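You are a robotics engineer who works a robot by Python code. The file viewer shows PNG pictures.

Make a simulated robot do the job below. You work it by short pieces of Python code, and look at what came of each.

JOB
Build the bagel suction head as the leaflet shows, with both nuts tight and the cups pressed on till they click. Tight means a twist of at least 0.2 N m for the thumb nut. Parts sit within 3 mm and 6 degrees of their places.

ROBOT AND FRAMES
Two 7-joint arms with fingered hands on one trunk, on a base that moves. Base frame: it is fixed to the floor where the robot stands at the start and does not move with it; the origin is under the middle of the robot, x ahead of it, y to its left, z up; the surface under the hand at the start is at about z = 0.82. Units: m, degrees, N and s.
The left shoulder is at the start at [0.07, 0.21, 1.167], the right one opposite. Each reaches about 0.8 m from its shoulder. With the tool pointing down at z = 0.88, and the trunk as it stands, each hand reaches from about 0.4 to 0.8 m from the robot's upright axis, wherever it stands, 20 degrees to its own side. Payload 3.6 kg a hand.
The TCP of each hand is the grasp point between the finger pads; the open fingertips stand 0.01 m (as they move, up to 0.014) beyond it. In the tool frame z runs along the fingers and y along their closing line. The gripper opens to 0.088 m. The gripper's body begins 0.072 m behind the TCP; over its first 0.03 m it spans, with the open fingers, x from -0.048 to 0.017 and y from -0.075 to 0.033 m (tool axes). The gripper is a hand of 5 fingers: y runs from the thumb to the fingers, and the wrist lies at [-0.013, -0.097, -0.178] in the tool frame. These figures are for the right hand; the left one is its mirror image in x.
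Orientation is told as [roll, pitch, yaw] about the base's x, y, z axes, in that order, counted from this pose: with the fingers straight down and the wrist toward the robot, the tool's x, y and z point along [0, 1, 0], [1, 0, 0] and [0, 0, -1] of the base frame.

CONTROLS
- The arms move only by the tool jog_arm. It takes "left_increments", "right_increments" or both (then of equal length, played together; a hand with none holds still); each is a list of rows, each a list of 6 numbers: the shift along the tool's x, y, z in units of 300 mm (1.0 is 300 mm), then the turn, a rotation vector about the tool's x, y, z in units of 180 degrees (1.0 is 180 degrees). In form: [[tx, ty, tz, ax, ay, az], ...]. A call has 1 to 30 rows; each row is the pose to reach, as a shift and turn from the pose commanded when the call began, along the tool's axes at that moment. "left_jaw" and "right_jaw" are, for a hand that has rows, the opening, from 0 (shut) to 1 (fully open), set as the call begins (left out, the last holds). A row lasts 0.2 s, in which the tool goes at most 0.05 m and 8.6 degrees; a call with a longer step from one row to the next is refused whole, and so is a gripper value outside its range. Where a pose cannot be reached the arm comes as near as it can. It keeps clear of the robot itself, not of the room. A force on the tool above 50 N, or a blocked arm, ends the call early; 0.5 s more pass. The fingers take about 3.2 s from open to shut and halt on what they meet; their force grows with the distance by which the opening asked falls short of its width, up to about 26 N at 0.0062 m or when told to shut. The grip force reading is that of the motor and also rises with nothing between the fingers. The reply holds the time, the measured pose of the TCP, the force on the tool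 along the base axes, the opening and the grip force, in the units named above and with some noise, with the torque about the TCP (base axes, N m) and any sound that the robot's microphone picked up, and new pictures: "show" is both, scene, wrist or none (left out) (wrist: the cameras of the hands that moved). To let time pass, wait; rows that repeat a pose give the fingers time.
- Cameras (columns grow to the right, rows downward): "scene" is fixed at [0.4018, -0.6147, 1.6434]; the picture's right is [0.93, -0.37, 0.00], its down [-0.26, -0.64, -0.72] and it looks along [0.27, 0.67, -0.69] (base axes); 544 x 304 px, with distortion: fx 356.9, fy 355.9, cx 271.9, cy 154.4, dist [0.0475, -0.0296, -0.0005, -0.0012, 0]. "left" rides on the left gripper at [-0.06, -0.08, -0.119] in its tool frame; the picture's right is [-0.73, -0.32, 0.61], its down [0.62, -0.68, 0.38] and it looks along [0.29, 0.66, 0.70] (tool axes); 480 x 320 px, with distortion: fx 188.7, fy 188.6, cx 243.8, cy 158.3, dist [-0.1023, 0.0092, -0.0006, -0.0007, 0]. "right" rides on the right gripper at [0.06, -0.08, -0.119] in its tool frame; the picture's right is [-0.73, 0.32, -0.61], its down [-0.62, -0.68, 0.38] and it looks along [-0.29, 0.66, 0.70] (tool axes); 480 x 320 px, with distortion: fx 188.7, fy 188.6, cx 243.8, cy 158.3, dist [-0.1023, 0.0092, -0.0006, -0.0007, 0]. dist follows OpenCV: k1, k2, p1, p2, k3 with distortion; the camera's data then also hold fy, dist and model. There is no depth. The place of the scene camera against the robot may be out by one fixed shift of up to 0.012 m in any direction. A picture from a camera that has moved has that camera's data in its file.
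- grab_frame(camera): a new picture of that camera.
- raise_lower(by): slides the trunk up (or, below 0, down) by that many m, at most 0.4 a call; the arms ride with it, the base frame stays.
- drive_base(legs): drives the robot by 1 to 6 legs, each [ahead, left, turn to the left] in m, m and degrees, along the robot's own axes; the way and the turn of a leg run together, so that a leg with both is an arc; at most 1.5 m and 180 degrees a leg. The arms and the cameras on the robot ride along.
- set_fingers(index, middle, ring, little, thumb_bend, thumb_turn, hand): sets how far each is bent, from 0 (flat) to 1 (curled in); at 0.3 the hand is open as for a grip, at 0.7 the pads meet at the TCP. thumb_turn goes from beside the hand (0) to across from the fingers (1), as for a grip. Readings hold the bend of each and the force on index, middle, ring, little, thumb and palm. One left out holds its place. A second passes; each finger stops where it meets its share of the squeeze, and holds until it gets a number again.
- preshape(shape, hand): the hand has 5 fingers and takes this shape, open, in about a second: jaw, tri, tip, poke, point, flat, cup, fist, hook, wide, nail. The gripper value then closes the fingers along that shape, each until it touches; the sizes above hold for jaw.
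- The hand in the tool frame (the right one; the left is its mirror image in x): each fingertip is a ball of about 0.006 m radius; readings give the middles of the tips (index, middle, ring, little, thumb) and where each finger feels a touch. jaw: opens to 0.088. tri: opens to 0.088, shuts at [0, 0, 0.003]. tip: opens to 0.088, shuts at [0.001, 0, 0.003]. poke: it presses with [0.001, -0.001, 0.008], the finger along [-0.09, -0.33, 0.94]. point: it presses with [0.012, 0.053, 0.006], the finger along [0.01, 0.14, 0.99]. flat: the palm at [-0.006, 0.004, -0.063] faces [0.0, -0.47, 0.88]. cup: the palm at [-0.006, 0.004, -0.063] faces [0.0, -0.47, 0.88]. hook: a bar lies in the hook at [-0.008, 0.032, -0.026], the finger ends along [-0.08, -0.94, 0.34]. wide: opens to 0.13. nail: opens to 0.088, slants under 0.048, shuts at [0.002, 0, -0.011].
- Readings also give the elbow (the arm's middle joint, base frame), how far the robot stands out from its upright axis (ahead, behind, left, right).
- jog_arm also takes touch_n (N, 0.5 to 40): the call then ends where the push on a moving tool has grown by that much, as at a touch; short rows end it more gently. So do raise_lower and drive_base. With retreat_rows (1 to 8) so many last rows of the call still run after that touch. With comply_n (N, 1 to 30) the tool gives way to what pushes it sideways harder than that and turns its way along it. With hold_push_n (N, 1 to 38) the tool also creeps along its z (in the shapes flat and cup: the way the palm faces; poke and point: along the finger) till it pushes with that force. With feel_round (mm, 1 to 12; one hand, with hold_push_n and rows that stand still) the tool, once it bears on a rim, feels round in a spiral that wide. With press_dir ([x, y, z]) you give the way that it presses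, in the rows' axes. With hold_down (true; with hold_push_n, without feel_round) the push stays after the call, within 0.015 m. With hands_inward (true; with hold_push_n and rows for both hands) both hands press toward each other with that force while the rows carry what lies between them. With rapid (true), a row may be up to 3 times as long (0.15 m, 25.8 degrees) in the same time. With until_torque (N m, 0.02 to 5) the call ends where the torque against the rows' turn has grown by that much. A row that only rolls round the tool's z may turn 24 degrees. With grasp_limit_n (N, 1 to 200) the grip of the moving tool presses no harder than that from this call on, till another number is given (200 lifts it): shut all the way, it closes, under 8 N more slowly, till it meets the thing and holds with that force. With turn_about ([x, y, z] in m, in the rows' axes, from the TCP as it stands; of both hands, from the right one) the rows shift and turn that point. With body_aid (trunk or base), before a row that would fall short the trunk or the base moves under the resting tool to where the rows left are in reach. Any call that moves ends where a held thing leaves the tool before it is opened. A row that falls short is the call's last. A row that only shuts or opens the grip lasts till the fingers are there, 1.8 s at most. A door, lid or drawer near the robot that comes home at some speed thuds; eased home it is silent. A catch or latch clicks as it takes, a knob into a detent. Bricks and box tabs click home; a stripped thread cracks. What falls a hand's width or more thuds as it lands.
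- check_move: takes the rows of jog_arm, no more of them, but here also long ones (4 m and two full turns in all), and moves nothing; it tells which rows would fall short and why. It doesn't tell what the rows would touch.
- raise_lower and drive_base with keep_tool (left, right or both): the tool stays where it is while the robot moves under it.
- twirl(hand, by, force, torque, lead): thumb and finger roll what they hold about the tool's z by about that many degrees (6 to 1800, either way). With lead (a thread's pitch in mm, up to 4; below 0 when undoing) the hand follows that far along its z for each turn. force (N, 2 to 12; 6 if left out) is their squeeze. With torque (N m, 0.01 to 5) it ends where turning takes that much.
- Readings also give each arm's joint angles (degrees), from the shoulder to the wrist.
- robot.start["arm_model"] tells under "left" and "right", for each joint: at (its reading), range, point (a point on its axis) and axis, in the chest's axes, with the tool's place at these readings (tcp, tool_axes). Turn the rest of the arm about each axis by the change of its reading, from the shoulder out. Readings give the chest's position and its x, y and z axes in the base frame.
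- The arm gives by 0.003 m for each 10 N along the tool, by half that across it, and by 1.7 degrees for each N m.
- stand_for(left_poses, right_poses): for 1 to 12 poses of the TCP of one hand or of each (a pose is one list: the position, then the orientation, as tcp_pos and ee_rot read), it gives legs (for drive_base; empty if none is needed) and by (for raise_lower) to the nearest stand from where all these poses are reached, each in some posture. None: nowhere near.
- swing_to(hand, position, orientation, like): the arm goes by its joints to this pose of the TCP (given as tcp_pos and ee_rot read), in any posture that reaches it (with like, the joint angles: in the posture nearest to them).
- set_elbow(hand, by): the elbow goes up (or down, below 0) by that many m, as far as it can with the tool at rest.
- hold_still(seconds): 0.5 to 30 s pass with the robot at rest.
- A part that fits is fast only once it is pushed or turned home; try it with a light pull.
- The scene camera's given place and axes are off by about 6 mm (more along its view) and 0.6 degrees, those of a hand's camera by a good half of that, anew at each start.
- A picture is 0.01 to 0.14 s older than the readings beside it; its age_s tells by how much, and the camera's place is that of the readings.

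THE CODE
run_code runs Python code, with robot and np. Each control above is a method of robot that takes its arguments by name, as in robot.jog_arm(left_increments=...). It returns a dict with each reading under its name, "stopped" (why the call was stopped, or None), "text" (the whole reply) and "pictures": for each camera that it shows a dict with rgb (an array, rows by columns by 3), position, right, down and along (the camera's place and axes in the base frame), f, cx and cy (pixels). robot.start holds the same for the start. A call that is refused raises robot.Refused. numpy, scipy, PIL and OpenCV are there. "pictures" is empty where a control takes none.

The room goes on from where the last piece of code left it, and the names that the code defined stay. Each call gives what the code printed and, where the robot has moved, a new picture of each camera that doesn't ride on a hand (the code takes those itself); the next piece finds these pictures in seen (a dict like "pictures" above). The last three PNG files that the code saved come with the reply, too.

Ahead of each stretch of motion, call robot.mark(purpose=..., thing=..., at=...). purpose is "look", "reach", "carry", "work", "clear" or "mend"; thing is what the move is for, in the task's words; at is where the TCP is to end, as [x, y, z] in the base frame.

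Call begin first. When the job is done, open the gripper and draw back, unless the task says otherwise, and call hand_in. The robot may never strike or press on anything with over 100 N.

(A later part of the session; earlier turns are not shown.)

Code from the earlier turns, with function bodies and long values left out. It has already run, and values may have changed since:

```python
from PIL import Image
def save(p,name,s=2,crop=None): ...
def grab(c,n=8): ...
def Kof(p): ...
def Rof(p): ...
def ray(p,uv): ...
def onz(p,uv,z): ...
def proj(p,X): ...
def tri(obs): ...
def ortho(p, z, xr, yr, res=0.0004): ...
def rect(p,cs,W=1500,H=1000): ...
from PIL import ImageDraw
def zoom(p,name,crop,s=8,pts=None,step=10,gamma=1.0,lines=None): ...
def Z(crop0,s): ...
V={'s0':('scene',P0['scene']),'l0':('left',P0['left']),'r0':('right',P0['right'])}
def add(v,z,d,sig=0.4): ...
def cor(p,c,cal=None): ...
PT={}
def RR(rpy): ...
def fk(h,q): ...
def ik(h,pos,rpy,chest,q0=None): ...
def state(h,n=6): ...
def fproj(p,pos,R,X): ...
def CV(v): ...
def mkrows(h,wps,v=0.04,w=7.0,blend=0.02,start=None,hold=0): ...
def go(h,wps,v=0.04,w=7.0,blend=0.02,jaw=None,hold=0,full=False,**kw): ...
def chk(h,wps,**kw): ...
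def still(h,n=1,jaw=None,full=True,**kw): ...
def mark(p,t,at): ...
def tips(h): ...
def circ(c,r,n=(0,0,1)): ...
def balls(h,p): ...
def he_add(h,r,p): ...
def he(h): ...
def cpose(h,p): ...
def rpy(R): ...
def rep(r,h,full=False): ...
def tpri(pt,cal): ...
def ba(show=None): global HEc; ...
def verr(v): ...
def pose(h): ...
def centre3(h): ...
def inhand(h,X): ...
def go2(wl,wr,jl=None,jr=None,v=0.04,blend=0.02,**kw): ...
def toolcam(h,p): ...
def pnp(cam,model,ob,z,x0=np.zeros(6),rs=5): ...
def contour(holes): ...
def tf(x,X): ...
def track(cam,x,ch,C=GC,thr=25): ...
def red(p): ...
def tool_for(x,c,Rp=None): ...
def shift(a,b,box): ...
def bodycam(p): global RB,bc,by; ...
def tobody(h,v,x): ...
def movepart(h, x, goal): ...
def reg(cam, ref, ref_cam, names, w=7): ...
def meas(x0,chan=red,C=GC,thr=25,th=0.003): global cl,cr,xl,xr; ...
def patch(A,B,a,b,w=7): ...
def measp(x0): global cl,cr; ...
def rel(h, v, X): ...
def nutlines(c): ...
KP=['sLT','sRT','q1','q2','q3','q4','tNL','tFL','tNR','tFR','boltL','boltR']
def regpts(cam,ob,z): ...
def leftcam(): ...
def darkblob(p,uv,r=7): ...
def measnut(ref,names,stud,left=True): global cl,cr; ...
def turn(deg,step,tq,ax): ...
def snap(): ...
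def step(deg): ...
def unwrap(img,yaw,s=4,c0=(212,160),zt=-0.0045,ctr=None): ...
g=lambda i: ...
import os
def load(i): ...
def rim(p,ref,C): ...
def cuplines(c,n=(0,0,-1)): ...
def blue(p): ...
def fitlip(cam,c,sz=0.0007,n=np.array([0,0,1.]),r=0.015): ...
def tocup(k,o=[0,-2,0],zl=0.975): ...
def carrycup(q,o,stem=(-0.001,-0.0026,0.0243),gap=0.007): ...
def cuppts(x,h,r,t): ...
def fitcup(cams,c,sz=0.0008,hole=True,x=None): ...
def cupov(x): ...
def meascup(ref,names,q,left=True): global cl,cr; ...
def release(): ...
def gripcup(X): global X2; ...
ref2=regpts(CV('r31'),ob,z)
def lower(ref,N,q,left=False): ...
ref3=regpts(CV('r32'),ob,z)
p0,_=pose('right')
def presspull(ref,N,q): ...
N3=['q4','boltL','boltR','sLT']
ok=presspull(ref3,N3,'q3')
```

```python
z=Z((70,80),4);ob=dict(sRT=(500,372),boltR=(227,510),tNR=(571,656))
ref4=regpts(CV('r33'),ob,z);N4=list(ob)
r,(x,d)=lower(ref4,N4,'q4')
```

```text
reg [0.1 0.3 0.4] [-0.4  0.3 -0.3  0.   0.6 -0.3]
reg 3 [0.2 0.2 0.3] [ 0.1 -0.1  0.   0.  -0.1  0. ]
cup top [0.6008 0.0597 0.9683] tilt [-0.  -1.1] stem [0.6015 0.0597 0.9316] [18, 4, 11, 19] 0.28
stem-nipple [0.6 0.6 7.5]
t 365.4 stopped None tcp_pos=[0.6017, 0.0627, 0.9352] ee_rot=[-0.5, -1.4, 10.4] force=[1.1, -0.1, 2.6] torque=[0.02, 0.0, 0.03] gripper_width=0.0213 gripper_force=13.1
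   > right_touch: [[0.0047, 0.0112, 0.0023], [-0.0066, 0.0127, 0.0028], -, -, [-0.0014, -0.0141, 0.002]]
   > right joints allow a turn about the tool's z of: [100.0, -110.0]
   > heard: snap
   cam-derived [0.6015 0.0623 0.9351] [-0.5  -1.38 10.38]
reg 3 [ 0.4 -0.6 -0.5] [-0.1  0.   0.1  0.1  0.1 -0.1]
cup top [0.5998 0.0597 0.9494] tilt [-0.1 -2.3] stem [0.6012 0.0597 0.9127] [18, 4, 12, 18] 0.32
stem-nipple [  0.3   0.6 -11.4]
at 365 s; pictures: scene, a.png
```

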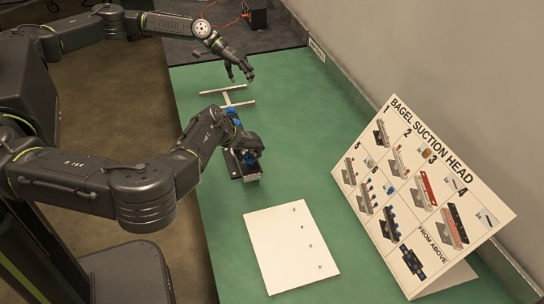

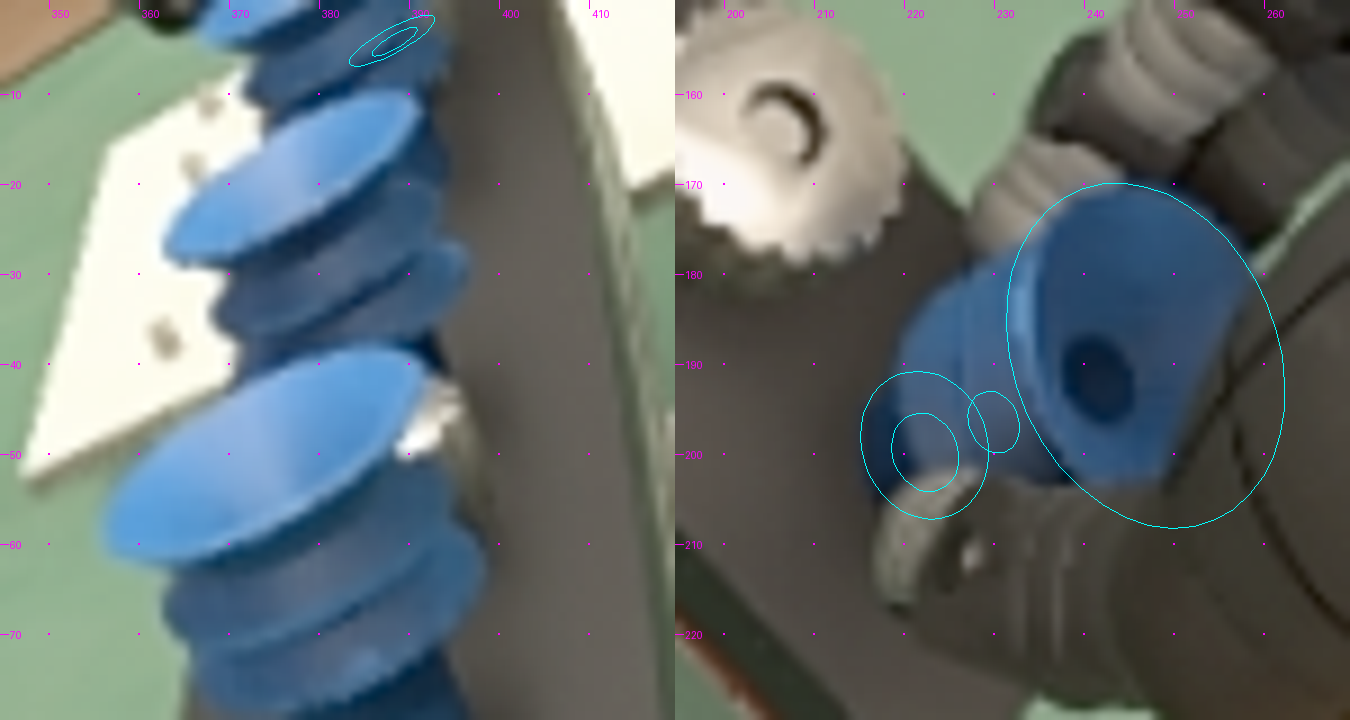

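```python
ok=presspull(ref4,N4,'q4');print(ok)
if ok:
    release();p0,_=pose('right')
    wr=[([p0[0],p0[1],0.985],None),([0.59,-0.02,1.06],[0,0,25])];wl=[([0.66,0.44,1.06],[0,-15,-40])]
    chk('right',wr);chk('left',wl)
    mark('clear','bagel suction head',wr[-1][0])
    go2(wl,wr,jl=1,jr=1,blend=0.012)
    pr=cor(grab('right'),'right');pl=cor(grab('left'),'left')
    L=[circ(PT[q]+[0,0,0.0255],0.015) for q in ['q1','q2','q3','q4']]+[circ(PT[s]+[0,0,0.002],0.013) for s in ['sLT','sRT']]
    zoom(pr,'a.png',(40,40,260,260),5,lines=L,gamma=0.8);zoom(pl,'b.png',(260,0,480,220),5,lines=L,gamma=0.8)
    s=grab('scene');Image.fromarray(np.vstack([V['s1'][1]['rgb'],s['rgb']])).resize((1088,1216)).save('c.png')
```

```text
t 366.2 stopped None tcp_pos=[0.6015, 0.0623, 0.9349] ee_rot=[-0.5, -1.5, 10.4] force=[1.4, -0.4, 5.8] torque=[0.02, 0.03, 0.04] gripper_width=0.0201 gripper_force=13.7
   > right_mean force: [1.14, 0.58, 4.29]
   > right_touch: [[0.0045, 0.0108, 0.0029], [-0.0067, 0.0129, 0.0026], -, -, [0.0003, -0.0145, 0.0029]]
   > right joints allow a turn about the tool's z of: [100.0, -110.0]
   cam-derived [0.6013 0.0619 0.9348] [-0.51 -1.46 10.33]
reg 3 [ 0.5 -0.6 -0.7] [-0.2  0.   0.1  0.1  0.1 -0.1]
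cup top [0.5996 0.0598 0.9495] tilt [ 0.1 -2.1] stem [0.601  0.0599 0.9129] [18, 4, 11, 20] 0.29
stem-nipple [  0.    0.8 -11.3]
t 368.4 stopped None tcp_pos=[0.6008, 0.0606, 0.9365] ee_rot=[-0.5, -1.3, 10.3] force=[-0.9, 1.1, -2.6] torque=[0.01, 0.0, 0.04] gripper_width=0.0196 gripper_force=14.4
   > right_mean force: [0.0, 1.47, -2.07]
   > right_touch: [[0.0055, 0.0124, 0.0032], [-0.0061, 0.013, 0.003], -, -, [-0.0017, -0.0139, 0.0034]]
   > right joints allow a turn about the tool's z of: [100.0, -110.0]
   cam-derived [0.6008 0.0609 0.9359] [-0.45 -1.31 10.33]
reg 3 [ 0.8 -0.2 -0. ] [-0.2 -0.   0.   0.2  0.2 -0.1]
cup top [0.5996 0.0598 0.9496] tilt [-0.2 -1.3] stem [0.6005 0.0597 0.913 ] [19, 4, 11, 18] 0.24
stem-nipple [ -0.4   0.6 -11.2]
True
t 370.2 stopped None tcp_pos=[0.6006, 0.0605, 0.9369] ee_rot=[-0.5, -1.4, 10.3] force=[0.0, -0.1, 0.2] torque=[-0.06, 0.02, 0.01] gripper_width=0.0479 gripper_force=0.0
   > right_mean force: [-0.07, 0.59, -0.66]
   > right joints allow a turn about the tool's z of: [100.0, -110.0]
   cam-derived [0.6011 0.0607 0.9373] [-0.46 -1.32 10.48]
every row is in reach
right fingertips at the last pose, as now bent (base frame): [[0.613, -0.001, 1.056], [0.62, -0.014, 1.056], [0.594, -0.042, 1.106], [0.596, -0.052, 1.112], [0.561, -0.033, 1.057]]
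every row is in reach
left fingertips at the last pose, as now bent (base frame): [[0.683, 0.411, 1.066], [0.693, 0.422, 1.066], [0.66, 0.467, 1.104], [0.664, 0.476, 1.109], [0.632, 0.464, 1.047]]
t 372.0 stopped None tcp_pos=[0.589, -0.022, 1.0587] ee_rot=[0.2, -0.1, 25.1] force=[-0.7, 0.9, 0.2] torque=[-0.04, 0.01, 0.01] gripper_width=0.0834 gripper_force=0.1
   > left joints allow a turn about the tool's z of: [60.0, -140.0]
   > right joints allow a turn about the tool's z of: [100.0, -70.0]
t 372.0 stopped None tcp_pos=[0.6619, 0.4406, 1.0596] ee_rot=[0.0, -14.9, -39.7] force=[0.4, 0.2, 0.7] torque=[0.01, 0.01, -0.02] gripper_width=0.0805 gripper_force=0.0 finger forces=[0.0, 0.0, 0.0, 0.0, 0.0, 0.0] bend=[0.32, 0.3, 0.95, 0.96, 0.36, 0.98] fingertips=[[-0.0067, 0.0463, 0.0036], [0.0071, 0.0493, 0.0033], [0.0205, -0.0042, -0.0462], [0.0304, -0.0071, -0.0522], [0.001, -0.0502, 0.0011]] joint angles=[101.8, 58.0, -99.0, 89.0, 107.5, -40.0, -14.6]
   > left joints allow a turn about the tool's z of: [60.0, -140.0]
   > right joints allow a turn about the tool's z of: [100.0, -70.0]
   cam-derived [0.6614 0.4404 1.0595] [ -0.04 -14.85 -39.84]
at 373 s; pictures: scene, a.png, b.png, c.png
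```

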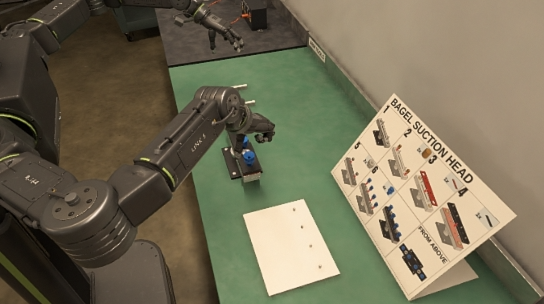

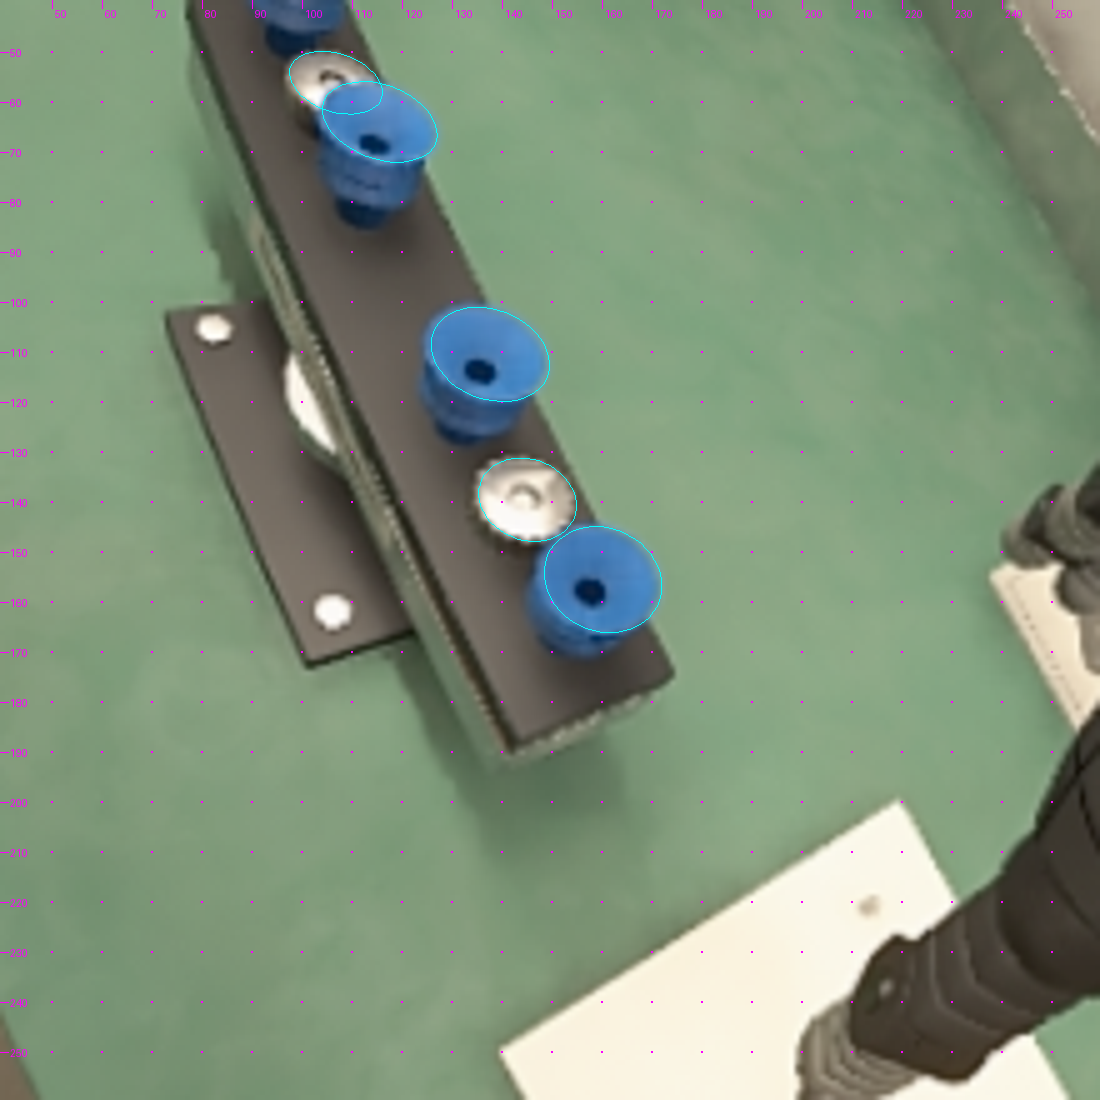

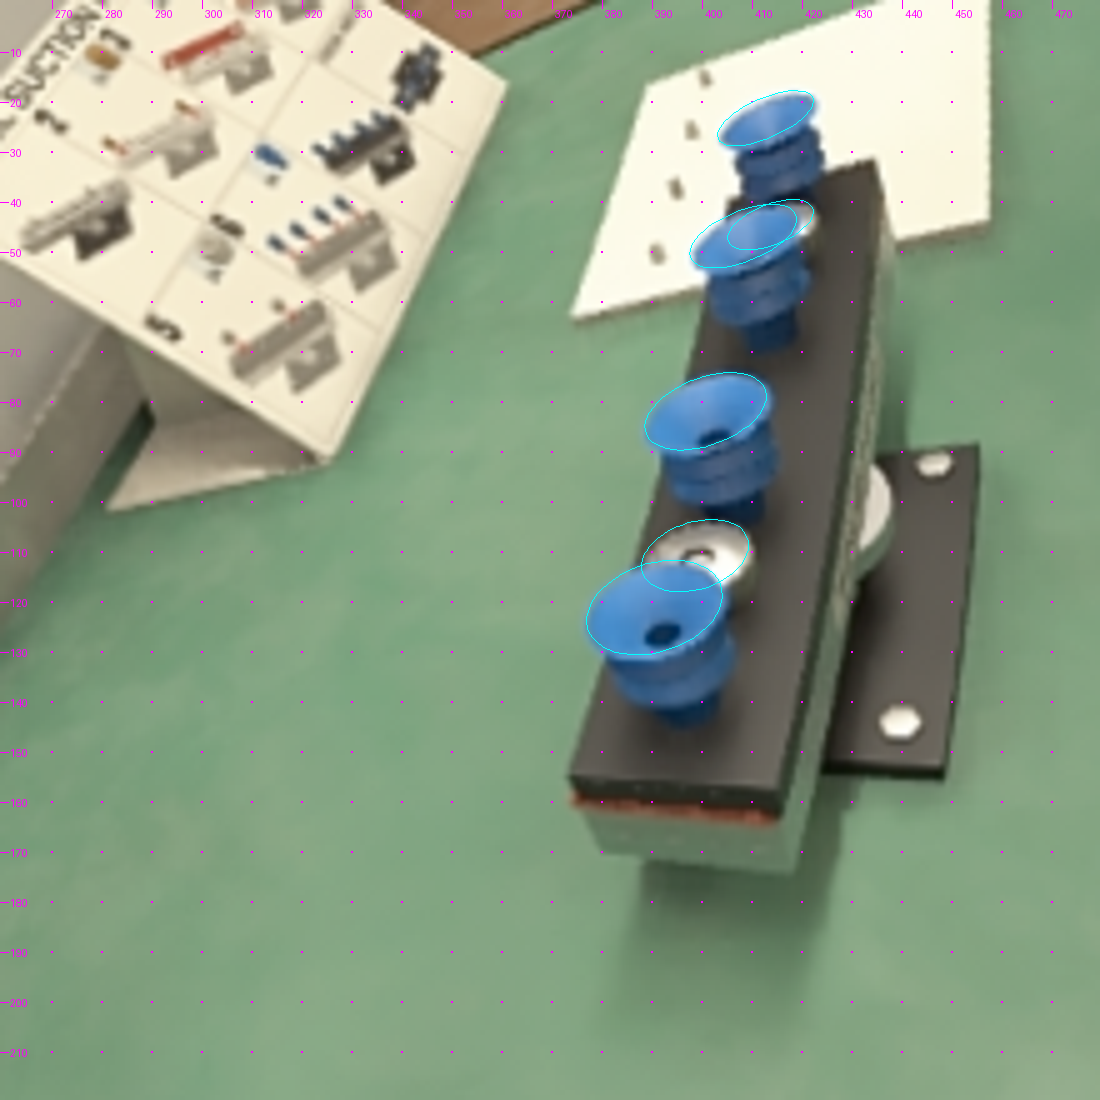

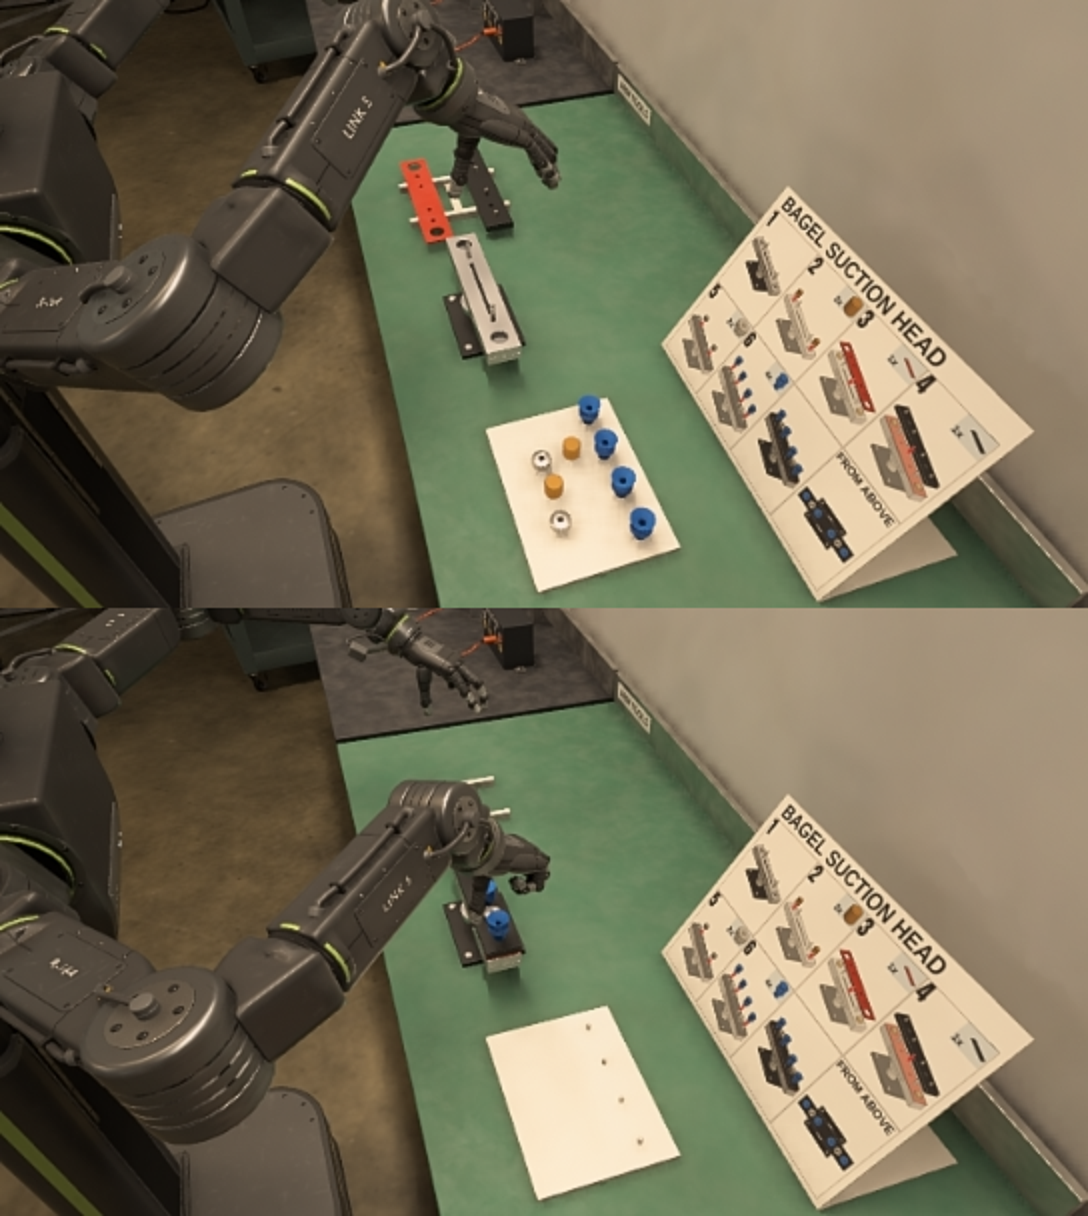

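```python
ids=sorted(int(f.split('_')[0]) for f in os.listdir('pics') if f.endswith('_right.json'))
G=[]
for i in ids:
    j=load(i);key=tuple(j['position']+j['along'])
    if not G or G[-1][0]!=key: G.append((key,j,[]))
    G[-1][2].append(i)
out=[]
for stud,ref,q in (('sLT',ref2,'q2'),('sRT',ref4,'q4')):
    C=PT[stud]+[0,0,0.002]
    for key,j,ii in G:
        p={k:(np.array(v) if isinstance(v,list) else v) for k,v in j.items()};pp,R=cpose('right',p);y=rpy(R)[2]
        a=np.hypot(*(pp-C)[:2])<0.005 and -14<y<-4 and pp[2]<0.93; b=np.hypot(*(pp-PT[q])[:2])<0.006 and ii[0]>1240 and pp[2]<0.94
        if len(ii)<3 or not(a or b): continue
        p['rgb']=np.mean([np.array(Image.open(f'pics/{i:03d}_right.png').convert('RGB')) for i in ii],0).astype(np.uint8)
        im=Image.fromarray(rim(cor(p,'right'),ref,C));ImageDraw.Draw(im).text((5,45),f'{stud} {ii[0]} yaw {y:.1f}',fill=(0,255,255));out.append(np.array(im))
Image.fromarray(np.vstack(out)).save('a.png')
```

```text
at 373 s; pictures: a.png
```

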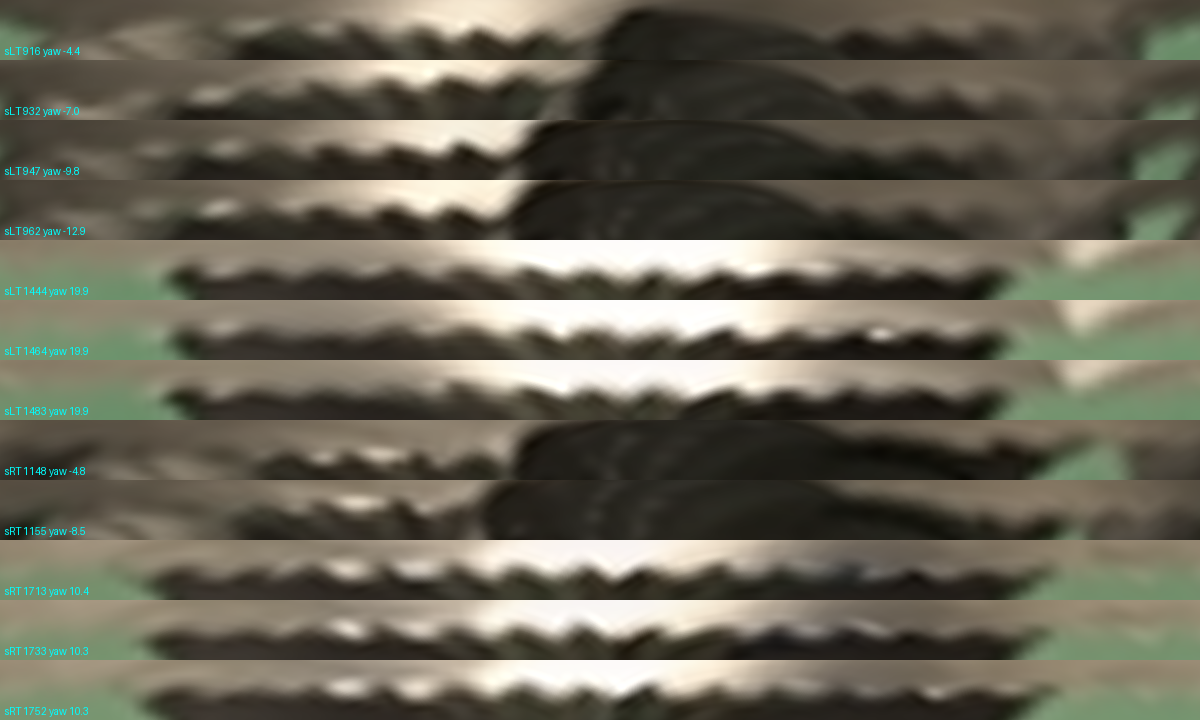

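Request:
hand_in()

```text
Handed in.
```

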